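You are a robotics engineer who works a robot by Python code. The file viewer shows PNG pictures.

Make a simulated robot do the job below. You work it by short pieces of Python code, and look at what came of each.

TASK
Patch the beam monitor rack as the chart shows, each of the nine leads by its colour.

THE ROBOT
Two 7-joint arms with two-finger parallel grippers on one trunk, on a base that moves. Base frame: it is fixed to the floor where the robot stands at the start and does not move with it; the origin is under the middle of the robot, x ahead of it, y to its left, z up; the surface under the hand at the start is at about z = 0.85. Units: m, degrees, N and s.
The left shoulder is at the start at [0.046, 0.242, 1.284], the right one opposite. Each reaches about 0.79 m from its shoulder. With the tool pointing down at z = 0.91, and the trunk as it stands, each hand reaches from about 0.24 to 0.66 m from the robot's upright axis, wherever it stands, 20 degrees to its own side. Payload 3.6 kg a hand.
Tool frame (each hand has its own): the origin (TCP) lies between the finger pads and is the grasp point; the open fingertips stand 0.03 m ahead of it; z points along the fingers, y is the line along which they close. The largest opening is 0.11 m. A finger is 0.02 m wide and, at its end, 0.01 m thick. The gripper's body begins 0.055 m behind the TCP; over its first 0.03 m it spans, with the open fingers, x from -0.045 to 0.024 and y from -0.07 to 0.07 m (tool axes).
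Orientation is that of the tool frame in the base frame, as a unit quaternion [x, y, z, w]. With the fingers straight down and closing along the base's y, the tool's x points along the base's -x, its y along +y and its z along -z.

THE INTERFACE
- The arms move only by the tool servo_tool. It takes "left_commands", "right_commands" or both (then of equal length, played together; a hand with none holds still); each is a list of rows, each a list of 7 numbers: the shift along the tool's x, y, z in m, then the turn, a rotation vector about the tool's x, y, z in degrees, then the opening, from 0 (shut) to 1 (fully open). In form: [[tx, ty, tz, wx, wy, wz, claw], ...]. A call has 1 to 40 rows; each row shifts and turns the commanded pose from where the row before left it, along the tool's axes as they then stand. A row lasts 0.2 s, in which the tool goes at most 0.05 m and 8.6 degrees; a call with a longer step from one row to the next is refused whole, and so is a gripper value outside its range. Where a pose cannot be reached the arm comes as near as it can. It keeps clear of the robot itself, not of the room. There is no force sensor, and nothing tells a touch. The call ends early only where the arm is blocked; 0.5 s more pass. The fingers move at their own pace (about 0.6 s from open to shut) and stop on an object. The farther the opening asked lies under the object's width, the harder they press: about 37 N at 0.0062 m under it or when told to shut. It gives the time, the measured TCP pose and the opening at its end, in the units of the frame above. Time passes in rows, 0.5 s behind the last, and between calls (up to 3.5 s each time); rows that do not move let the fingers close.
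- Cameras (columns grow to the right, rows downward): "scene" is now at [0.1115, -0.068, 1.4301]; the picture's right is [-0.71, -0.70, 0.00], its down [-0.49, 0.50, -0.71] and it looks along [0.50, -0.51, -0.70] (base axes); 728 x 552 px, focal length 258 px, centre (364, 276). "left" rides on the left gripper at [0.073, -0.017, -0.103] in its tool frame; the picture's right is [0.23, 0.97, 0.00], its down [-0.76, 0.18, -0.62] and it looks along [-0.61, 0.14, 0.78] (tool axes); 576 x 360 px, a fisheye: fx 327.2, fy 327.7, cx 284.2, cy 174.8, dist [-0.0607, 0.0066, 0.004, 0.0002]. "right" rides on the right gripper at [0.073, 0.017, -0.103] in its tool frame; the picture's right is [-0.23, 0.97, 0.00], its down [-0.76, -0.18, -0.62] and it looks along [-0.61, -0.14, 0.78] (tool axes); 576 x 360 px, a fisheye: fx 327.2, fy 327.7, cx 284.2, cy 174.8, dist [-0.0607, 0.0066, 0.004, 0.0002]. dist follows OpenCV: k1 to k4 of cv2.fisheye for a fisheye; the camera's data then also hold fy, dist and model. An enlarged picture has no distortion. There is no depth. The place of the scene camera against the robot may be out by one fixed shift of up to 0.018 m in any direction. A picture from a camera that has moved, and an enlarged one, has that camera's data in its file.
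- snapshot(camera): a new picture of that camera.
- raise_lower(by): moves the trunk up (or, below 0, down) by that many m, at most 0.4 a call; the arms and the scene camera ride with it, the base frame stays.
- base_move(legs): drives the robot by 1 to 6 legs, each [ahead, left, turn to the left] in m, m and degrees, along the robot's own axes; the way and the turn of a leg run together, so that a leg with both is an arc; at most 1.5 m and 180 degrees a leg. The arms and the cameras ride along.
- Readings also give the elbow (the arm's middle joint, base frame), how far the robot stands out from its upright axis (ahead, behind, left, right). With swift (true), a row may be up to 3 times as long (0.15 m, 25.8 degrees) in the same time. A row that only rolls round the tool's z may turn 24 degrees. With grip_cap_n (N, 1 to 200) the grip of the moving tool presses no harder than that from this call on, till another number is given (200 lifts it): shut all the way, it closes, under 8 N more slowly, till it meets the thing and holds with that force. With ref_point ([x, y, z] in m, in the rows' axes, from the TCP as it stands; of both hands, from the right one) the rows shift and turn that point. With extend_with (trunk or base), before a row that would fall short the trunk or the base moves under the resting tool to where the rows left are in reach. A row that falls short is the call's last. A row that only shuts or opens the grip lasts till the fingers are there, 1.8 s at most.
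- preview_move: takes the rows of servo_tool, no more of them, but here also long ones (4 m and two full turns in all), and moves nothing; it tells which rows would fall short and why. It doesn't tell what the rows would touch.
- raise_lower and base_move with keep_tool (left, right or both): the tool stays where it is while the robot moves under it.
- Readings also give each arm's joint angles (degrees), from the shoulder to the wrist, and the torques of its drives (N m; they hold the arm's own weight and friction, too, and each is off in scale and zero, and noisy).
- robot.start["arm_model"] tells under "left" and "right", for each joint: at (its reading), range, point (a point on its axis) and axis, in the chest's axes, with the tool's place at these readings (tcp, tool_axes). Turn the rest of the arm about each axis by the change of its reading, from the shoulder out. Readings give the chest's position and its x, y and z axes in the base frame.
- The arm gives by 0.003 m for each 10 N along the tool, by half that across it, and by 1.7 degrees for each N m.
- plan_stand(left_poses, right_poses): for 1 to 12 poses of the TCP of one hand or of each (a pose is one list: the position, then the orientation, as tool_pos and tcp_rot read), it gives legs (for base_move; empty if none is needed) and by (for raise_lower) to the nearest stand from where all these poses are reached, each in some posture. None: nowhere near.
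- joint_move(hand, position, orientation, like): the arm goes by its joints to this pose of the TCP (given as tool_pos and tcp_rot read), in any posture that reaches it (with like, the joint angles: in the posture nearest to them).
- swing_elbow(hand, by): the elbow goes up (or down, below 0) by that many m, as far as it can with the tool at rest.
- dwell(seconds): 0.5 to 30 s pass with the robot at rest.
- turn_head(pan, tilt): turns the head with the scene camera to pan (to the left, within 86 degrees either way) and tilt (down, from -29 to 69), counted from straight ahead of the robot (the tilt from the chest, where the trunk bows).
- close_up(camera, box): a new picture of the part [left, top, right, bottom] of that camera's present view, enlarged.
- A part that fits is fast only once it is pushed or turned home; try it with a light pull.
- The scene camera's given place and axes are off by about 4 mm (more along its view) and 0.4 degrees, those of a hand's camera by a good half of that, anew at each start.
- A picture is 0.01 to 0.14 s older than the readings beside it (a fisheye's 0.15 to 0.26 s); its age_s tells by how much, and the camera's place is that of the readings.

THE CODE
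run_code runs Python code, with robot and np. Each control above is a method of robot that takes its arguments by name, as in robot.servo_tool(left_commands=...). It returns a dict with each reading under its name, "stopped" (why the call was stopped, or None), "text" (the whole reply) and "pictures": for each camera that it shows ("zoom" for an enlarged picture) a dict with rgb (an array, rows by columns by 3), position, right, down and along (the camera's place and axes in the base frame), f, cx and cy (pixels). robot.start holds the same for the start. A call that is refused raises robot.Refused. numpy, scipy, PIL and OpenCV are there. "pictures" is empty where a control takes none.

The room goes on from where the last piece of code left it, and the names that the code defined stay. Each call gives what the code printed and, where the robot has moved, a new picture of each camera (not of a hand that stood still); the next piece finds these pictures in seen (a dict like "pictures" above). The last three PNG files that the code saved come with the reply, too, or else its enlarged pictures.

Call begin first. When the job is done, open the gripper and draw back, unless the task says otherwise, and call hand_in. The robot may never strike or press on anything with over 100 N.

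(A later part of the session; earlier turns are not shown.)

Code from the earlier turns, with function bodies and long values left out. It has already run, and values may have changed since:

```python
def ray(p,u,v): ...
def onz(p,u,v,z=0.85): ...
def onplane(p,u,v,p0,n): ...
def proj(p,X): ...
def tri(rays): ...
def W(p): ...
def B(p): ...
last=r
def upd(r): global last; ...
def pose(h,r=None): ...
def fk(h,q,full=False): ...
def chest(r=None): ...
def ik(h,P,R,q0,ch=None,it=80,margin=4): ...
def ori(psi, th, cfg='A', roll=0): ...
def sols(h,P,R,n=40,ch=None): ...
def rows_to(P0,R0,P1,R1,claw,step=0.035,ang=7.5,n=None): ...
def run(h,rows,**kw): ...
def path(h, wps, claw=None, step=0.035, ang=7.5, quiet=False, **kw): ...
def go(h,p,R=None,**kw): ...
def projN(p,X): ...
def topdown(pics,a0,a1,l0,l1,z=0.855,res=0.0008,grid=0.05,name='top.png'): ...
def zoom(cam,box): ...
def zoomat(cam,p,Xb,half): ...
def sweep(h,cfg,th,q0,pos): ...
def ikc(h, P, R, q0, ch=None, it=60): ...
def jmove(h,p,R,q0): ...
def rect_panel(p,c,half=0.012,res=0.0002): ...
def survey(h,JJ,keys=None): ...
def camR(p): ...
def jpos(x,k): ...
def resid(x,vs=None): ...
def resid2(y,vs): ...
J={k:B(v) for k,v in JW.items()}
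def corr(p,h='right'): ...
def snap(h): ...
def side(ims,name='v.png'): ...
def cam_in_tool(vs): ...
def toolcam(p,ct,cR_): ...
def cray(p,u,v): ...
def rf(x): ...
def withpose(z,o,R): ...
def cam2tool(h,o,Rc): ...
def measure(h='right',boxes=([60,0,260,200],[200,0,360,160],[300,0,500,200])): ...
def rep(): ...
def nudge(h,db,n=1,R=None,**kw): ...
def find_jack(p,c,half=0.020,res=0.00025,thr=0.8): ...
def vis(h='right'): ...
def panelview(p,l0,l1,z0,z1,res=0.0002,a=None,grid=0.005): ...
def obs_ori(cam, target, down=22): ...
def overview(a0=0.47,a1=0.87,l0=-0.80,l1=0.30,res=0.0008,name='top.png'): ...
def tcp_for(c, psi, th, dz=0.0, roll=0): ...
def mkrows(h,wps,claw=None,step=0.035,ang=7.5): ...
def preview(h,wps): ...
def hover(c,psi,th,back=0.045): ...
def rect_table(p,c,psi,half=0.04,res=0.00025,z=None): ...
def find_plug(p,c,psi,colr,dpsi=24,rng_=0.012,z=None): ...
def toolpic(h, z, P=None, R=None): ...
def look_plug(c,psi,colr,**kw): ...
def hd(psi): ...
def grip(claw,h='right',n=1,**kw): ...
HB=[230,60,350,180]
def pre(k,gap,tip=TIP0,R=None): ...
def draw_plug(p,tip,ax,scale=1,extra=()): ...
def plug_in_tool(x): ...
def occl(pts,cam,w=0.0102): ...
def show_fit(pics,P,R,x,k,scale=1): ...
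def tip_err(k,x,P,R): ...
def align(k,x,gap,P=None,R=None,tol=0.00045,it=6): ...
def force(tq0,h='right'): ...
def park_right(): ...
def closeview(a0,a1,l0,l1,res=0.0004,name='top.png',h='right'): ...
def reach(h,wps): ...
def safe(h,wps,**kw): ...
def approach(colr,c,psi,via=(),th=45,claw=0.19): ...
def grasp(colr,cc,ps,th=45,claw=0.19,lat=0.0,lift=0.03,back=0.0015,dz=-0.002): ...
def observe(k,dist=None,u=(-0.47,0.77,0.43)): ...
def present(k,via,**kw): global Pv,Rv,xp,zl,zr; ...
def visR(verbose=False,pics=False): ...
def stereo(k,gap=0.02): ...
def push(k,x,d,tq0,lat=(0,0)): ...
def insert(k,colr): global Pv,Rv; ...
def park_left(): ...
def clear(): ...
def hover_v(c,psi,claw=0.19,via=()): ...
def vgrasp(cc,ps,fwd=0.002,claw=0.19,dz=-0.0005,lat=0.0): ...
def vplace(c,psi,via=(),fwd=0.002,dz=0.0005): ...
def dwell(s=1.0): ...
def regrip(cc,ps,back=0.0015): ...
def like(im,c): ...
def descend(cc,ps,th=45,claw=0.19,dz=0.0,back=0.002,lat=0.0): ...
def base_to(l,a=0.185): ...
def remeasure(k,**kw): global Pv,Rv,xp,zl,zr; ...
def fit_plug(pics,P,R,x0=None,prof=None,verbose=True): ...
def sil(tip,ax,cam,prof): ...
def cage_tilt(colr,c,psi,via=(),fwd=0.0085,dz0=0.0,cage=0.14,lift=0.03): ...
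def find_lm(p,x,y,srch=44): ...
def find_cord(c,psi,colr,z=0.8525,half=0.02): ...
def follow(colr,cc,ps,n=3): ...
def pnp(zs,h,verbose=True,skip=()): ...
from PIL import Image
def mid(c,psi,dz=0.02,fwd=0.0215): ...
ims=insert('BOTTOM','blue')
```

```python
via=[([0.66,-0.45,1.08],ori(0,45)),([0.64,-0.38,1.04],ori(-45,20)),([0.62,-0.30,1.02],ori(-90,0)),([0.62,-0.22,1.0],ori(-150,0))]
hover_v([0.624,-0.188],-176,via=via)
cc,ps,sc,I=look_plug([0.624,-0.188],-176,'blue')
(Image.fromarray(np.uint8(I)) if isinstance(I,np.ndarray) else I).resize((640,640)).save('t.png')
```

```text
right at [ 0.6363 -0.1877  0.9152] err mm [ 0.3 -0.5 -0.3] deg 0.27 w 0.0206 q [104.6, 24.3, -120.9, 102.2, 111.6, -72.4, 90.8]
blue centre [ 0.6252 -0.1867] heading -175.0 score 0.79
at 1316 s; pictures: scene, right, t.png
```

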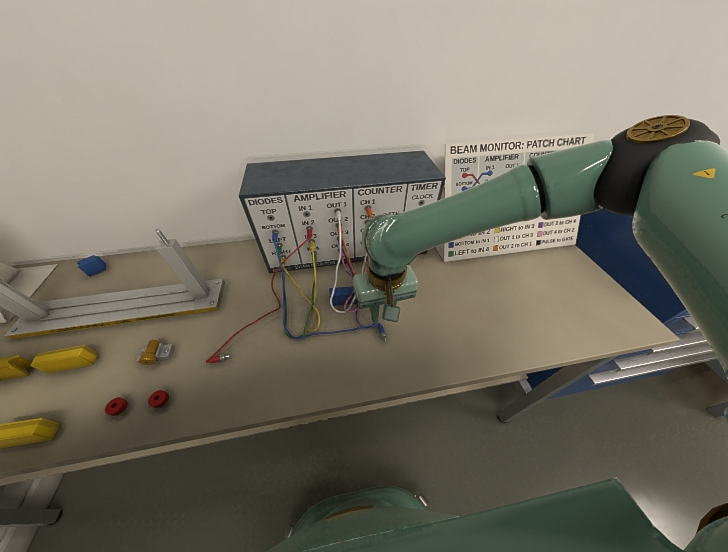

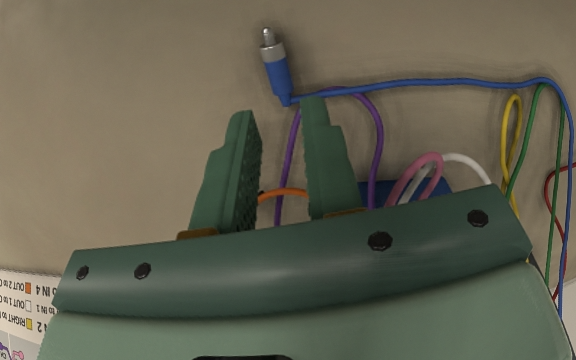

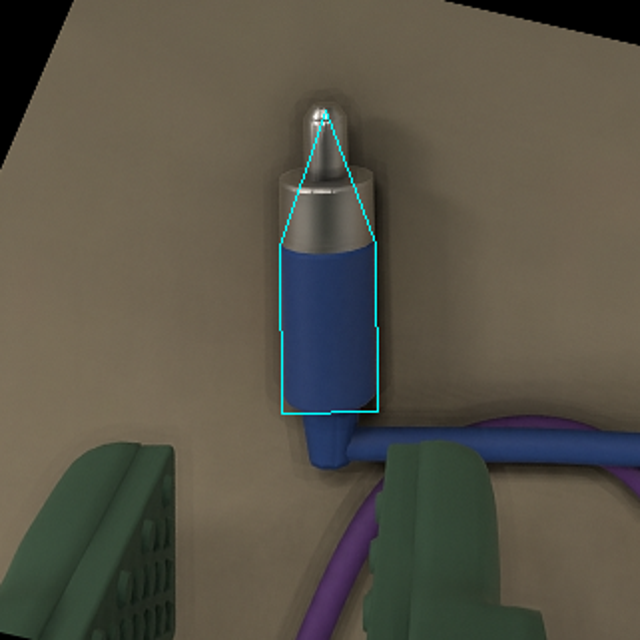

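```python
vgrasp(cc,ps,fwd=0.0085)
P0,R0=pose('right')
for c_,p_ in (([0.595,-0.2],-80),([0.60,-0.2],-60),([0.595,-0.2],-95)):
    w=[(B(P0)+[0,0,0.02],R0),mid([0.60,-0.195],-130,fwd=0.0085),mid(c_,p_,fwd=0.0085),tcp_for(c_,p_,0),tcp_for(c_,p_,22),tcp_for(c_,p_,45)]
    w+=[(w[-1][0]+[0,0,0.05],w[-1][1]),([0.65,-0.2,1.0],ori(-45,50)),([0.70,-0.15,1.06],ori(0,50))]
    try: reach('right',w);print(c_,p_,'ok')
    except Exception as e: print(c_,p_,str(e)[:400])
```

```text
right at [ 0.6165 -0.1881  0.8798] err mm [-0.2 -0.7 -0.2] deg 0.20 w 0.0206 q [100.6, 24.0, -122.7, 104.1, 104.4, -69.2, 93.6]
width 0.0107
[0.595, -0.2] -80 ok
[0.6, -0.2] -60 ok
[0.595, -0.2] -95 ok
at 1319 s; pictures: scene, right
```

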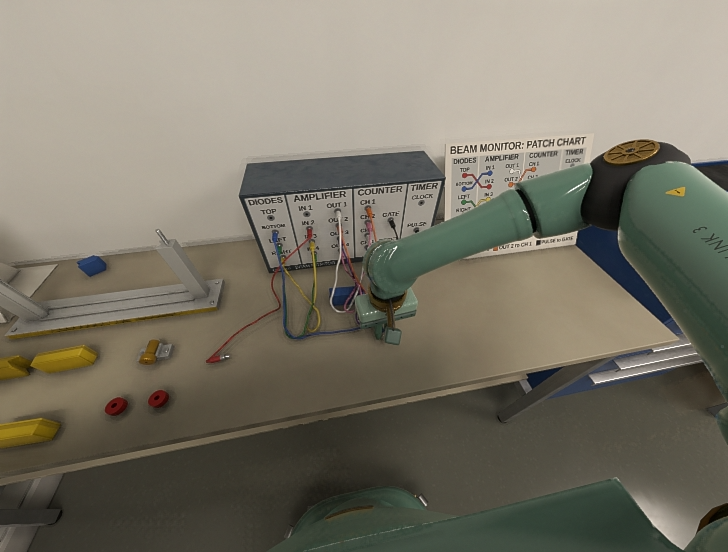

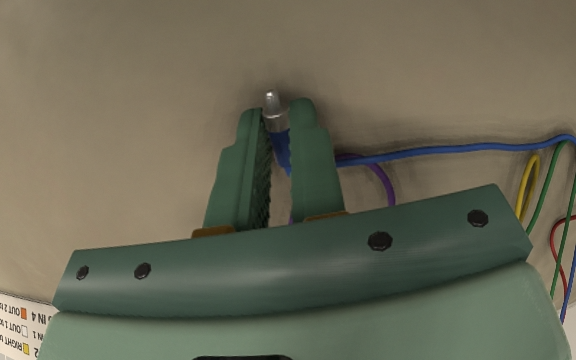

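```python
c_,p_=[0.595,-0.2],-75
via=[mid([0.60,-0.195],-130,fwd=0.0085),mid(c_,p_,fwd=0.0085)]
cc,ps,sc,I=cage_tilt('blue',c_,p_,via=via,lift=0.02,cage=0.15)
(Image.fromarray(np.uint8(I)) if isinstance(I,np.ndarray) else I).resize((640,640)).save('t.png')
```

```text
width 0.0171
right at [ 0.5901 -0.1851  0.8799] err mm [-0.8 -0.4  1.3] deg 0.60 w 0.0171 q [100.6, -5.9, -133.1, 95.6, 121.6, -111.0, 32.6]
blue centre [ 0.5928 -0.1965] heading -96.0 score 0.78
at 1331 s; pictures: scene, right, t.png
```

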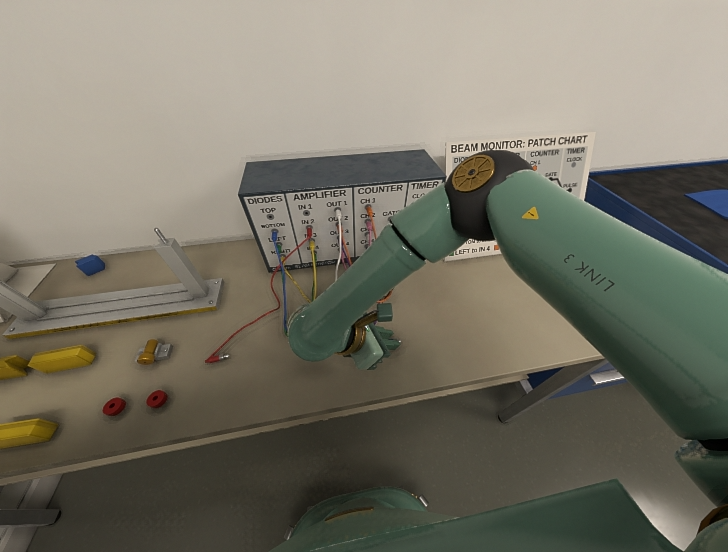

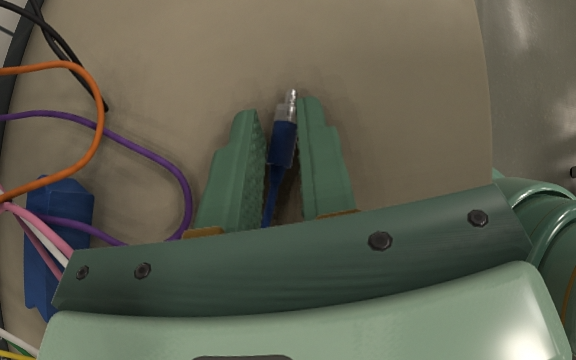

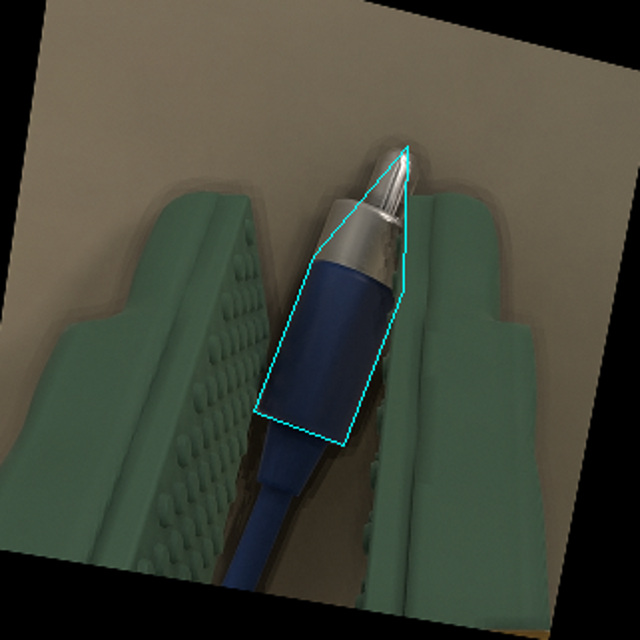

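```python
try:
    cc,ps,sc,I=follow('blue',cc,-88)
except RuntimeError as e: print(e)
(Image.fromarray(np.uint8(I)) if isinstance(I,np.ndarray) else I).resize((640,640)).save('t.png')
print(last['right_joint angles'])
```

```text
blue centre [ 0.5939 -0.1944] heading -107.0 score 0.85
blue centre [ 0.5936 -0.1954] heading -108.0 score 0.84
[93.2, -4.1, -126.5, 74.4, 142.6, -123.0, 46.2]
at 1334 s; pictures: scene, right, t.png
```

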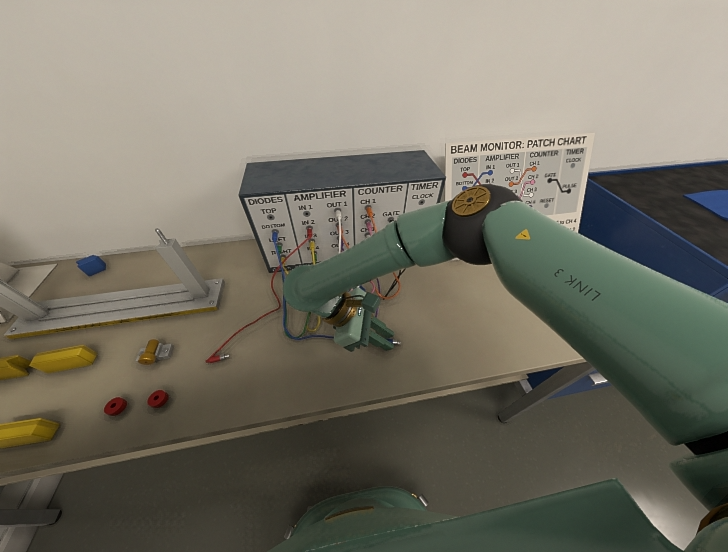

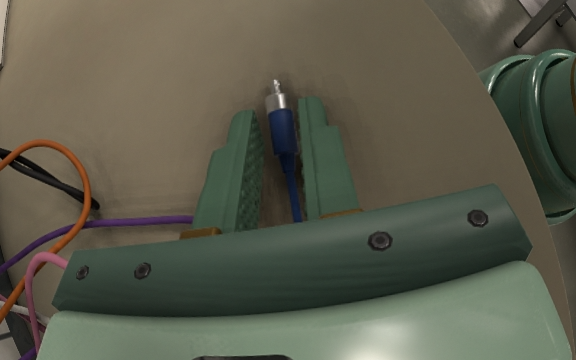

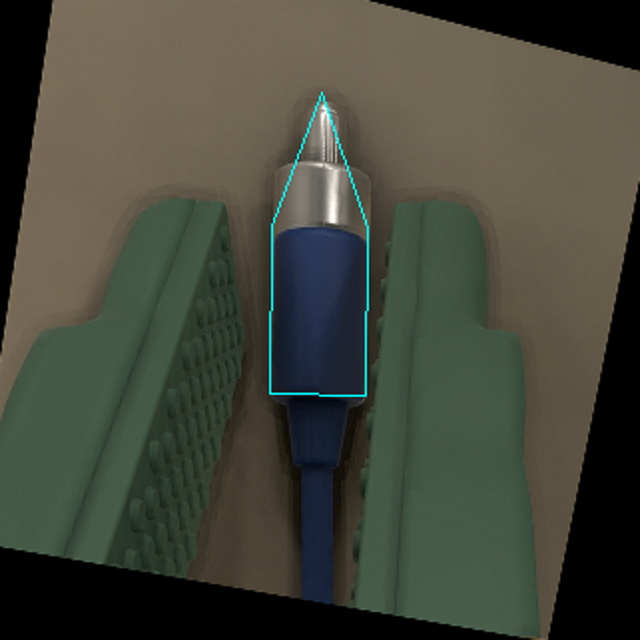

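```python
z0,z1=regrip(cc,-107)
P,R=pose('right');Pb=B(P)
safe('right',[(Pb+[0,0,0.015],R),(Pb+[0.0,0.01,0.05],ori(-80,45))],step=0.008,ang=4);dwell(0.6);side([z0,z1,zoom('right',HB)])
```

```text
right at [ 0.5989 -0.1788  0.8781] err mm [ 0.7  1.5 -0.5] deg 0.20 w 0.0187 q [93.3, -3.9, -126.5, 75.2, 142.0, -122.8, 46.1]
width 0.0106
right at [ 0.5985 -0.1717  0.9246] err mm [-0.5 -3.2 -3.4] deg 0.14 w 0.0106 q [100.4, -2.5, -123.4, 93.3, 131.8, -126.0, 39.0]
at 1340 s; pictures: scene, right, v.png
```

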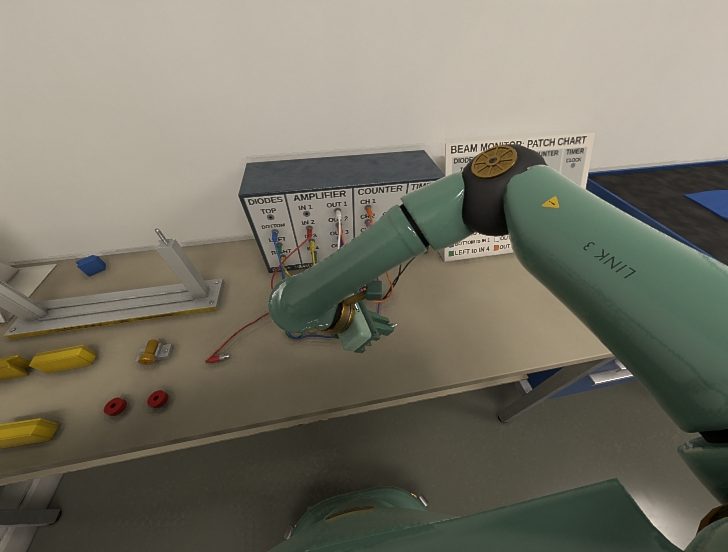

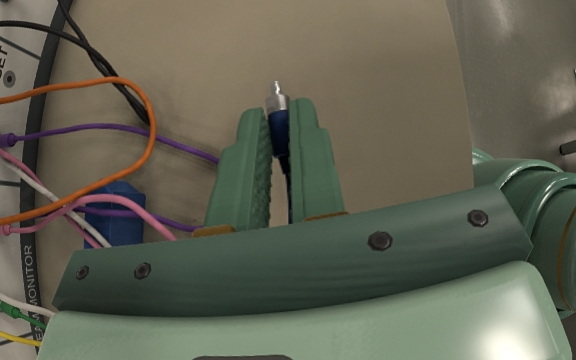

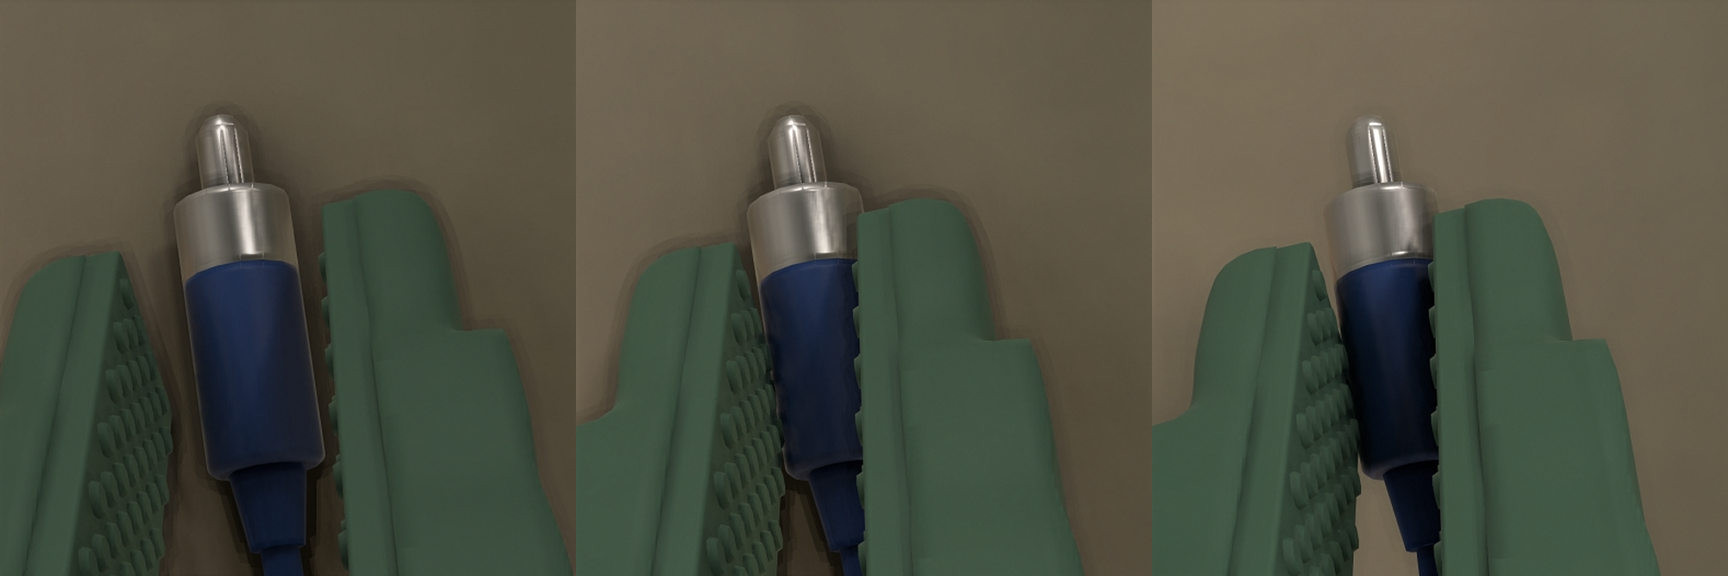

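```python
w=[([0.65,-0.17,1.0],ori(-45,45)),([0.70,-0.12,1.06],ori(-10,45)),([0.74,-0.06,1.07],ori(0,45))]
ims=present('IN1',w,u=(-0.48,0.78,0.40));side(ims)
```

```text
right at [ 0.7838 -0.0568  1.0453] err mm [-0.4 -0.7 -1.1] deg 0.33 w 0.0106 q [89.1, 7.8, -85.8, 86.5, 68.8, -99.7, -69.9]
right pnp ['TOP', 'IN1'] + 17 lm; rms 0.35 max 1.1 shift [-2.7  1.5  0.3]
left pnp ['TOP', 'IN1'] + 18 lm; rms 0.51 max 2.6 shift [-2.4  3.7 -1. ]
plug in hand: along -0.62 lat -0.19 up -1.87 mm, pitch 0.3 yaw 0.3 deg [0.62 0.67]
(array([-0.0232, -0.0001, -0.0018]), array([ 1.    , -0.0061,  0.0032]))
at 1348 s; pictures: scene, right, left, v.png
```

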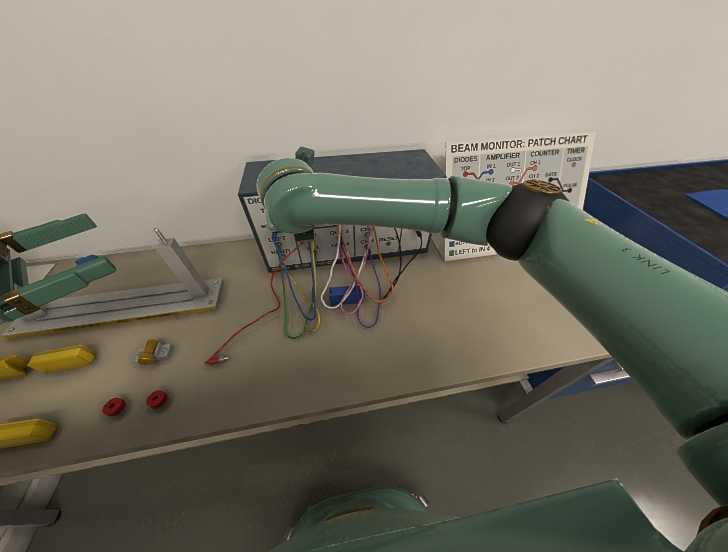

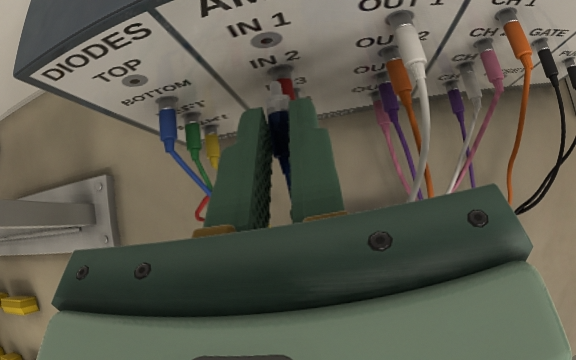

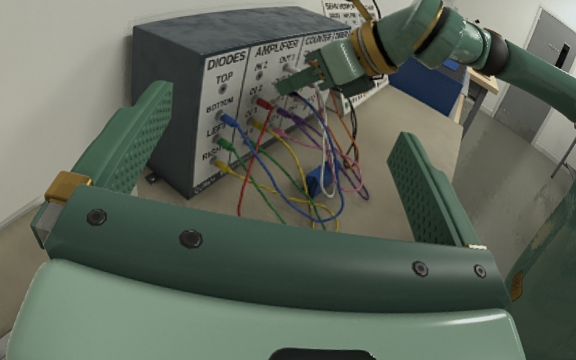

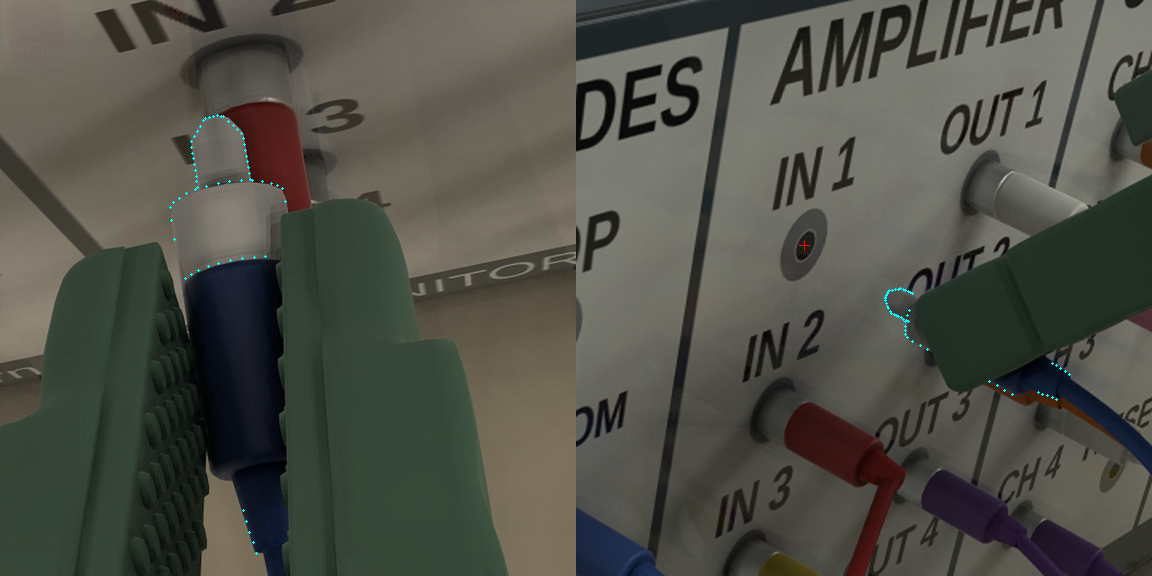

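```python
ims=insert('IN1','blue');side(ims)
```

```text
tip mm [-23.23  -0.13  -1.79] axis l,z deg [-0.3  0.2]
  tip mm [-8.03  0.58 -0.35] axis l,z deg [-0.3  0.2]
  tip mm [-8.03  0.58 -0.35] axis l,z deg [-0.3  0.2]
  tip mm [-2.83 -0.76 -0.42] axis l,z deg [-0.4  0.2]
  tip mm [-3.3  -0.3  -0.02] axis l,z deg [-0.3  0.1]
  push 5.3 -> tip [ 1.5 -0.1  0.1] F [2.5 0.1 1.3]
  push 4.0 -> tip [ 3.5 -0.1  0.1] F [5.4 0.5 1.7]
  push 3.0 -> tip [ 5.2 -0.1  0.1] F [9.9 0.2 2.6]
  push 3.0 -> tip [ 9.2 -0.1  0. ] F [8.2 0.5 2.2]
  push 2.5 -> tip [ 9.4 -0.1  0. ] F [12.9  3.   2.5]
  push -6.5 -> tip [ 9.4 -0.2  0.1] F [-1.2 -2.2  1.3]
  push -1.0 -> tip [ 9.4 -0.2  0.1] F [-2.7 -2.2  1. ]
width 0.0208
at 1367 s; pictures: scene, right, v.png
```

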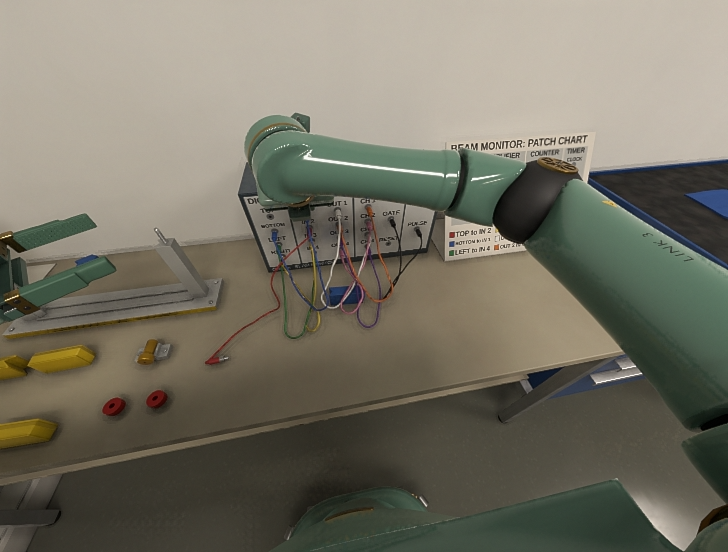

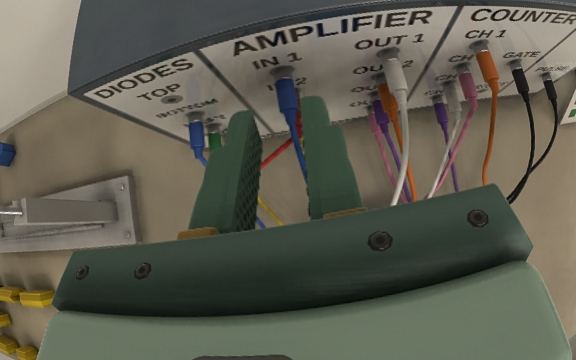

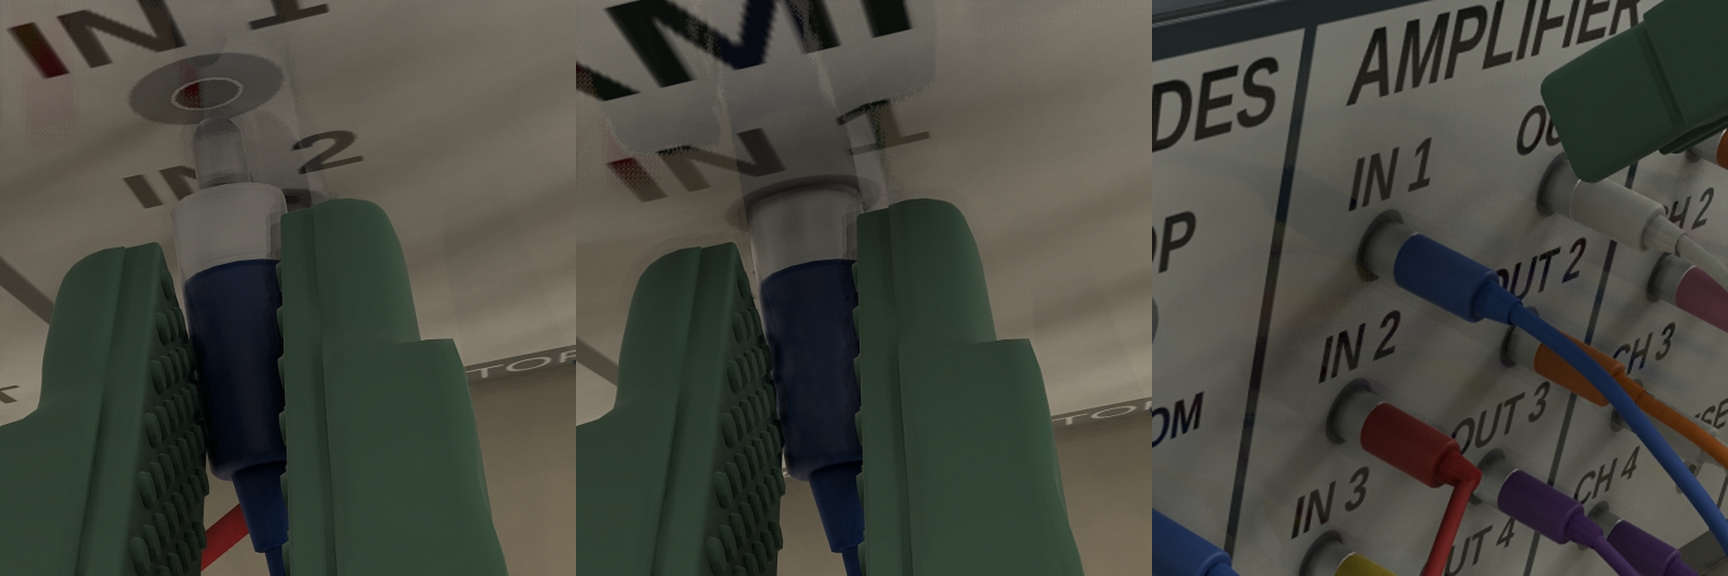

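```python
clear();im=overview(l0=-0.35,l1=0.35,res=0.0006)
print(last['right_joint angles'])
```

```text
[87.8, 102.8, -69.7, 124.0, 97.7, -66.5, -135.8]
at 1373 s; pictures: scene, right, left, top.png
```

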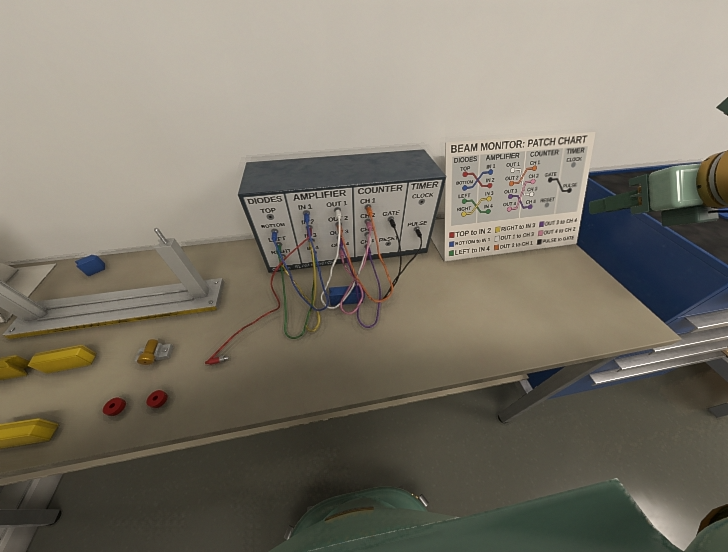

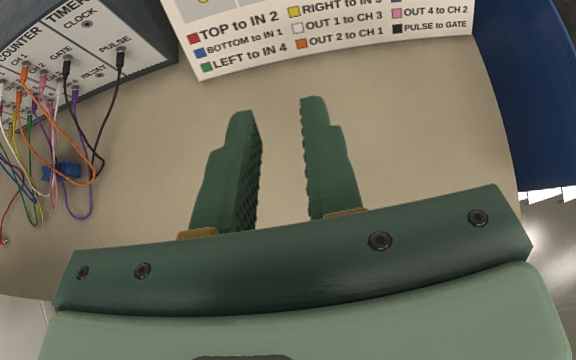

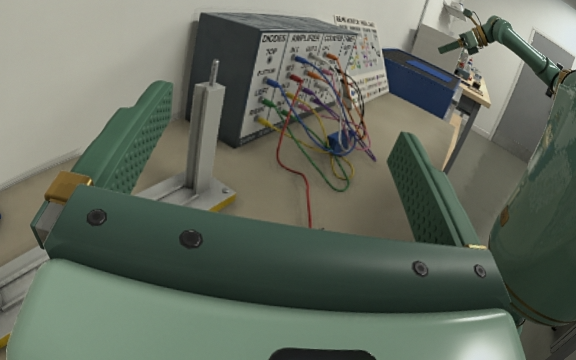

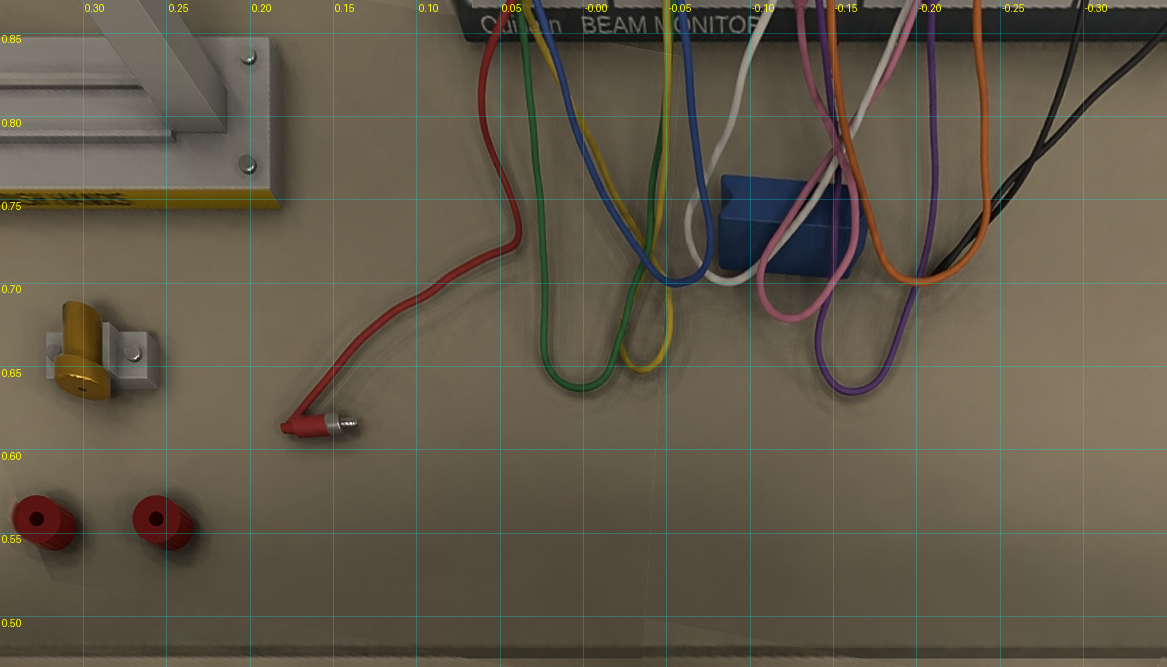

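```python
jmove('right',[0.66,-0.42,1.14],ori(0,45),[90,70,-95,115,70,-70,-100])
base_to(0.09)
print(B(pose('right')[0]),B(pose('left')[0]),last['right_joint angles'])
c=np.array([0.614,0.164])
via=[([0.64,-0.15,1.10],ori(-40,25)),([0.60,0.05,1.04],ori(-86,0))]
for c_,p_ in (([0.56,0.02],-95),([0.56,0.0],-90),([0.565,0.04],-105)):
    w=via+[tcp_for(c,-86,0,dz=0.04),tcp_for(c,-86,0),tcp_for(c,-86,0,dz=0.02),mid(c_,p_),tcp_for(c_,p_,0),tcp_for(c_,p_,22),tcp_for(c_,p_,45)]
    w+=[(w[-1][0]+[0,0,0.05],w[-1][1]),([0.65,0.03,1.02],ori(-45,45)),([0.70,0.03,1.07],ori(-10,45)),pre('TOP',0.05),pre('TOP',-0.01)]
    try: reach('right',w);print(c_,p_,'ok')
    except Exception as e: print(c_,p_,str(e)[:400])
for u in ((-0.48,0.78,0.40),(-0.40,0.82,0.40)):
  for dist in (0.48,0.54):
    uu=np.array(u)/np.linalg.norm(u);Pl,Rl=obs_ori(J['TOP']-[0.015,0,0]+uu*dist,J['TOP'])
    try: reach('left',[(Pl,Rl)]);print(u,dist,Pl,'ok')
    except Exception as e: print(u,dist,Pl,str(e)[:300])
```

```text
like [  96.   81.  -75.  132.   88.  -85. -102.] 0.0000
right [ 0.6602 -0.4196  1.1391] [85.7, 80.1, -65.6, 131.3, 87.7, -86.5, -102.1]
base [0.1877 0.0963] -23.0
[ 0.6584 -0.2503  1.1399] [0.5758 0.5725 1.1038] [85.7, 80.2, -65.6, 131.3, 87.7, -86.3, -102.3]
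[0.56, 0.02] -95 ok
[0.56, 0.0] -90 ok
[0.565, 0.04] -105 ok
(-0.48, 0.78, 0.4) 0.48 [0.6458 0.3036 1.1412] ok
(-0.48, 0.78, 0.4) 0.54 [0.6167 0.3503 1.1651] ok
(-0.4, 0.82, 0.4) 0.48 [0.6743 0.3207 1.1415] ok
(-0.4, 0.82, 0.4) 0.54 [0.6499 0.37   1.1656] ok
at 1377 s; pictures: scene, right, left
```

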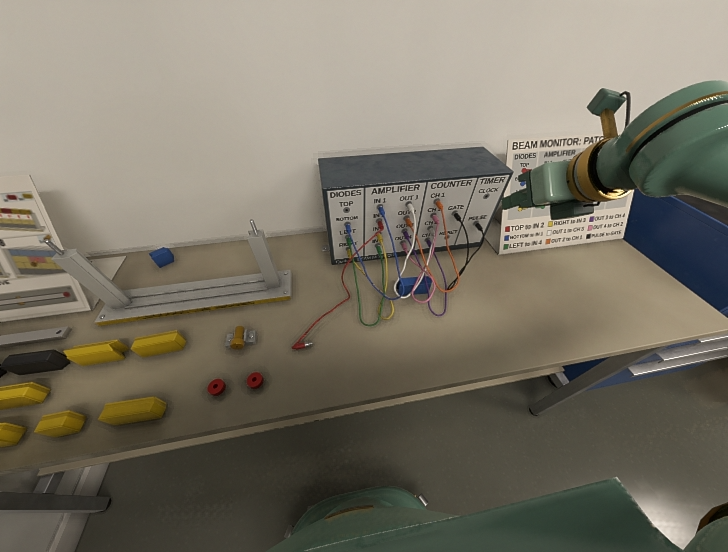

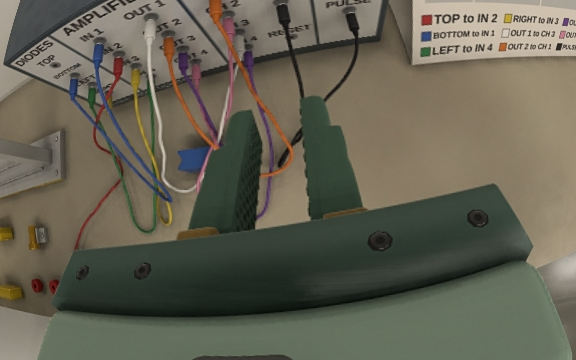

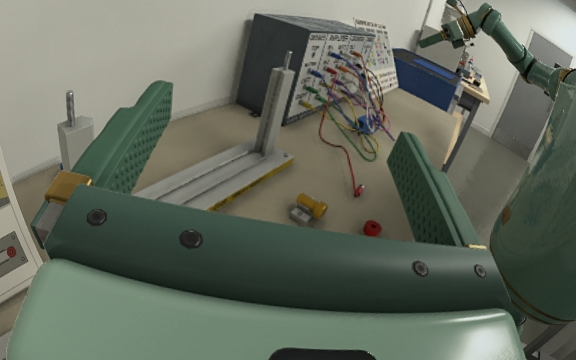

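```python
print(B(np.array(last['right_elbow'])))
r=upd(robot.swing_elbow(hand='right',by=0.10));print(B(np.array(last['right_elbow'])),last['right_joint angles'])
hover_v(c,-86,via=via)
print(B(np.array(last['right_elbow'])))
cc,ps,sc,I=look_plug(c,-86,'red')
(Image.fromarray(np.uint8(I)) if isinstance(I,np.ndarray) else I).resize((640,640)).save('t.png')
```

```text
[ 0.3259 -0.4512  1.2146]
[ 0.3113 -0.4482  1.2919] [156.7, 75.6, -144.3, 131.3, 83.3, -68.4, -100.8]
right at [0.6127 0.1765 0.9111] err mm [-0.4  0.5 -4.4] deg 0.16 w 0.0208 q [104.2, -10.5, -121.9, 78.4, 125.2, -70.2, 7.3]
[ 0.552  -0.0712  1.2402]
red centre [0.6175 0.164 ] heading -86.0 score 0.79
at 1384 s; pictures: scene, right, t.png
```

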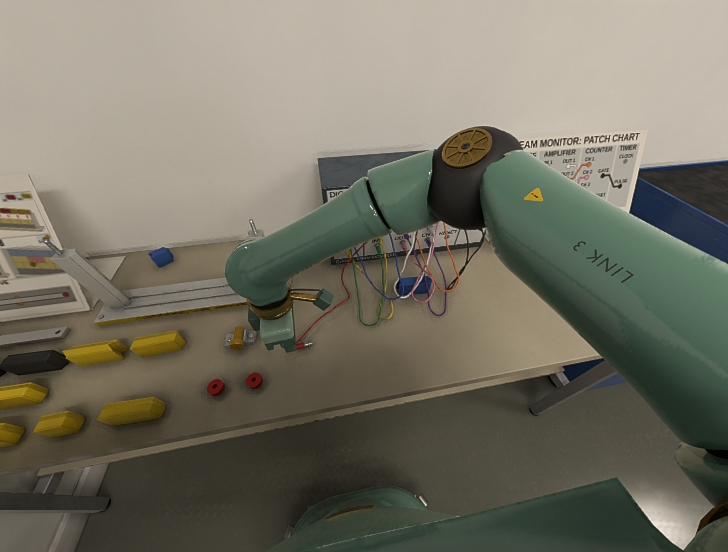

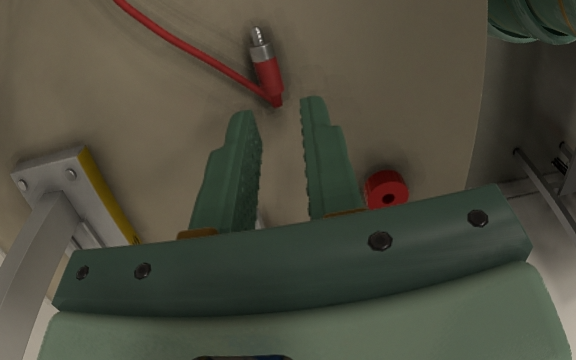

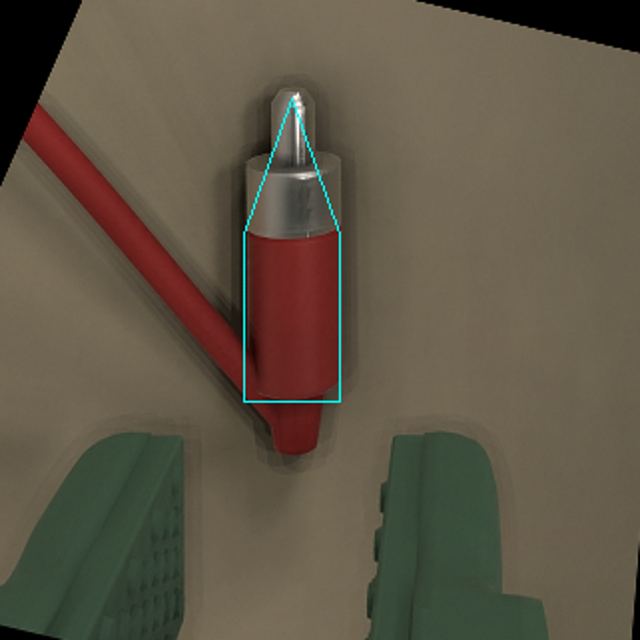

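```python
descend(cc,ps,th=0,claw=0.14,dz=0.002,back=-0.0205,lat=0.0);dwell(0.5);z0=zoom('right',HB)
r=grip(0.0);z1=zoom('right',HB);side([z0,z1])
```

```text
right at [0.6183 0.1422 0.8849] err mm [-0.7 -1.3  2.4] deg 0.11 w 0.0155 q [101.6, -5.9, -124.1, 81.5, 119.7, -66.8, 6.1]
width 0.0107
at 1387 s; pictures: scene, right, v.png
```

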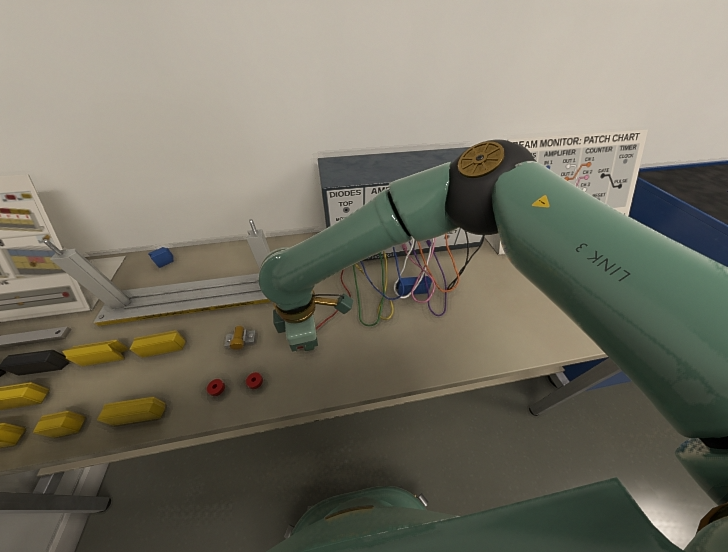

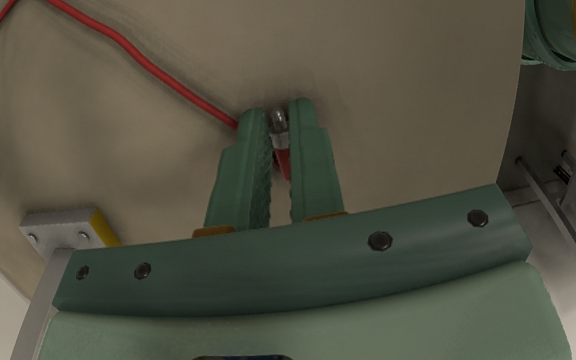

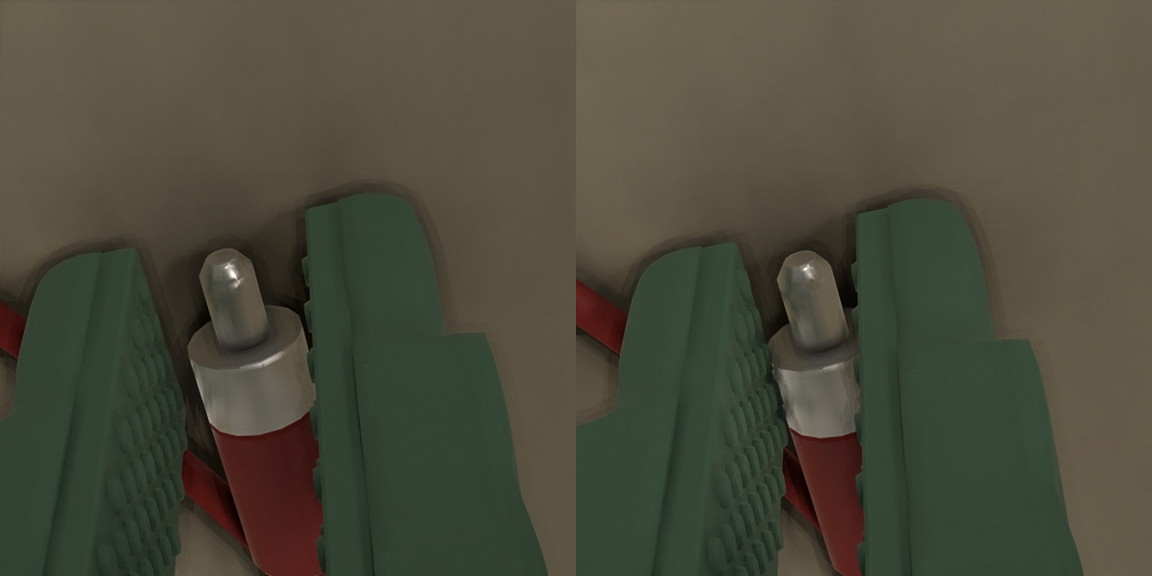

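```python
c_,p_=[0.555,0.005],-95
via=[mid([0.565,0.10],-95,fwd=0.0205),mid(c_,p_,fwd=0.0205)]
cc,ps,sc,I=cage_tilt('red',c_,p_,via=via,fwd=0.0205,dz0=0.0035,lift=0.016,cage=0.15)
(Image.fromarray(np.uint8(I)) if isinstance(I,np.ndarray) else I).resize((640,640)).save('t.png')
```

```text
width 0.0165
right at [0.5562 0.0235 0.88  ] err mm [-0.2  2.8  1.4] deg 0.41 w 0.0165 q [96.0, -11.5, -130.2, 83.2, 139.5, -117.2, 45.5]
red centre [0.5555 0.0019] heading -94.0 score 0.77
at 1399 s; pictures: scene, right, t.png
```

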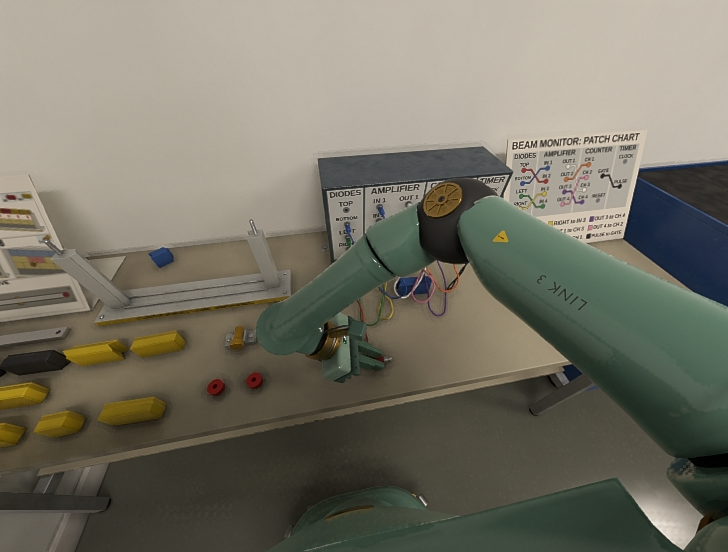

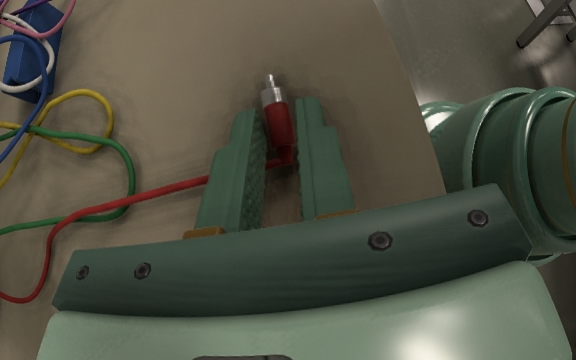

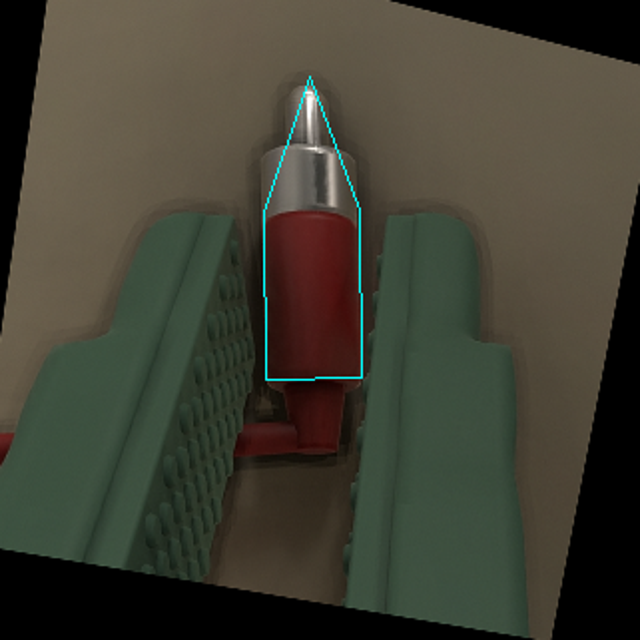

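```python
z0,z1=regrip(cc,ps)
P,R=pose('right');Pb=B(P)
safe('right',[(Pb+[0.005,0,0.015],R),(Pb+[0.03,0.02,0.05],ori(-80,45))],step=0.008,ang=4);dwell(0.6);side([z0,z1,zoom('right',HB)])
```

```text
right at [0.5553 0.0166 0.8784] err mm [-1.2 -1.1 -0.2] deg 0.28 w 0.0165 q [94.5, -9.0, -127.8, 85.0, 137.8, -120.4, 47.6]
width 0.0108
right at [0.5866 0.036  0.9255] err mm [ 1.2 -0.5 -2.9] deg 0.27 w 0.0108 q [99.7, -9.4, -123.0, 87.7, 135.9, -126.7, 39.9]
at 1404 s; pictures: scene, right, v.png
```

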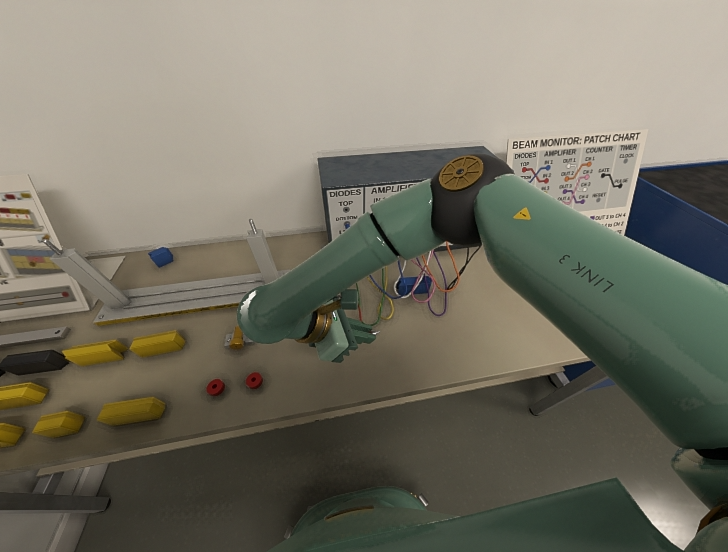

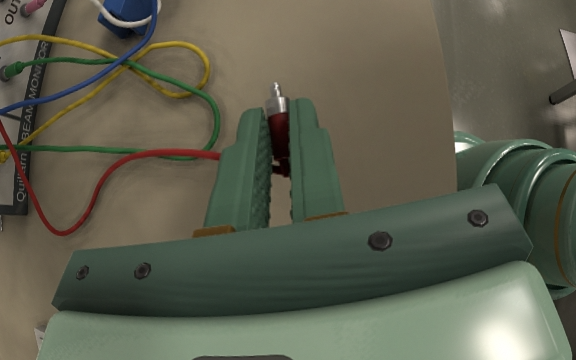

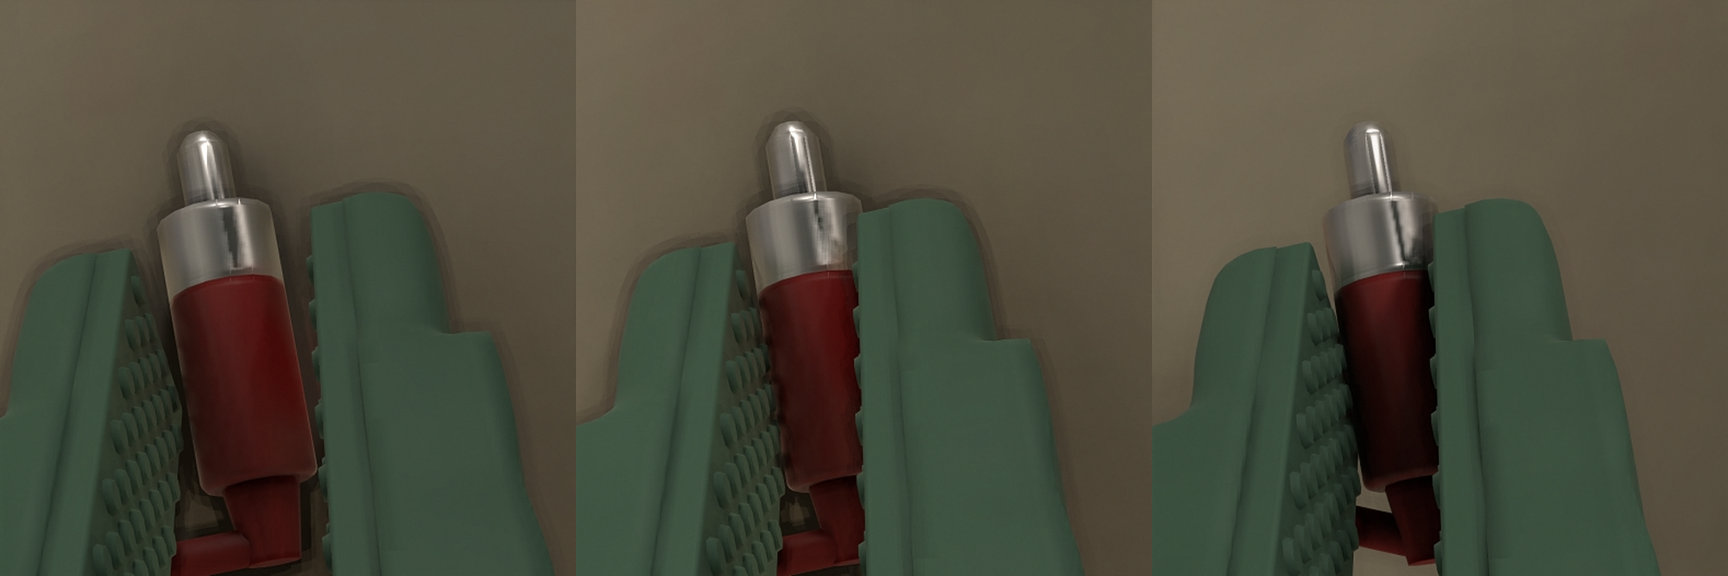

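```python
w=[([0.63,0.05,1.02],ori(-55,42)),([0.70,0.04,1.08],ori(-15,45)),([0.74,0.025,1.07],ori(0,45))]
ims=present('TOP',w,u=(-0.48,0.78,0.40));side(ims)
```

```text
right at [0.786  0.0229 1.0469] err mm [ 1.8 -0.2  0.5] deg 0.15 w 0.0108 q [83.5, 22.4, -79.7, 97.8, 65.9, -99.5, -76.2]
right pnp ['TOP'] + 13 lm; rms 0.26 max 0.7 shift [-2.5 -0.7  1. ]
left pnp ['TOP'] + 13 lm; rms 0.40 max 1.4 shift [-1.5  4.  -0.3]
plug in hand: along -2.16 lat -0.16 up -0.90 mm, pitch 2.5 yaw 0.3 deg [0.58 0.6 ]
(array([-0.0248,  0.0014,  0.0019]), array([ 0.9989, -0.0052,  0.0464]))
at 1413 s; pictures: scene, right, left, v.png
```

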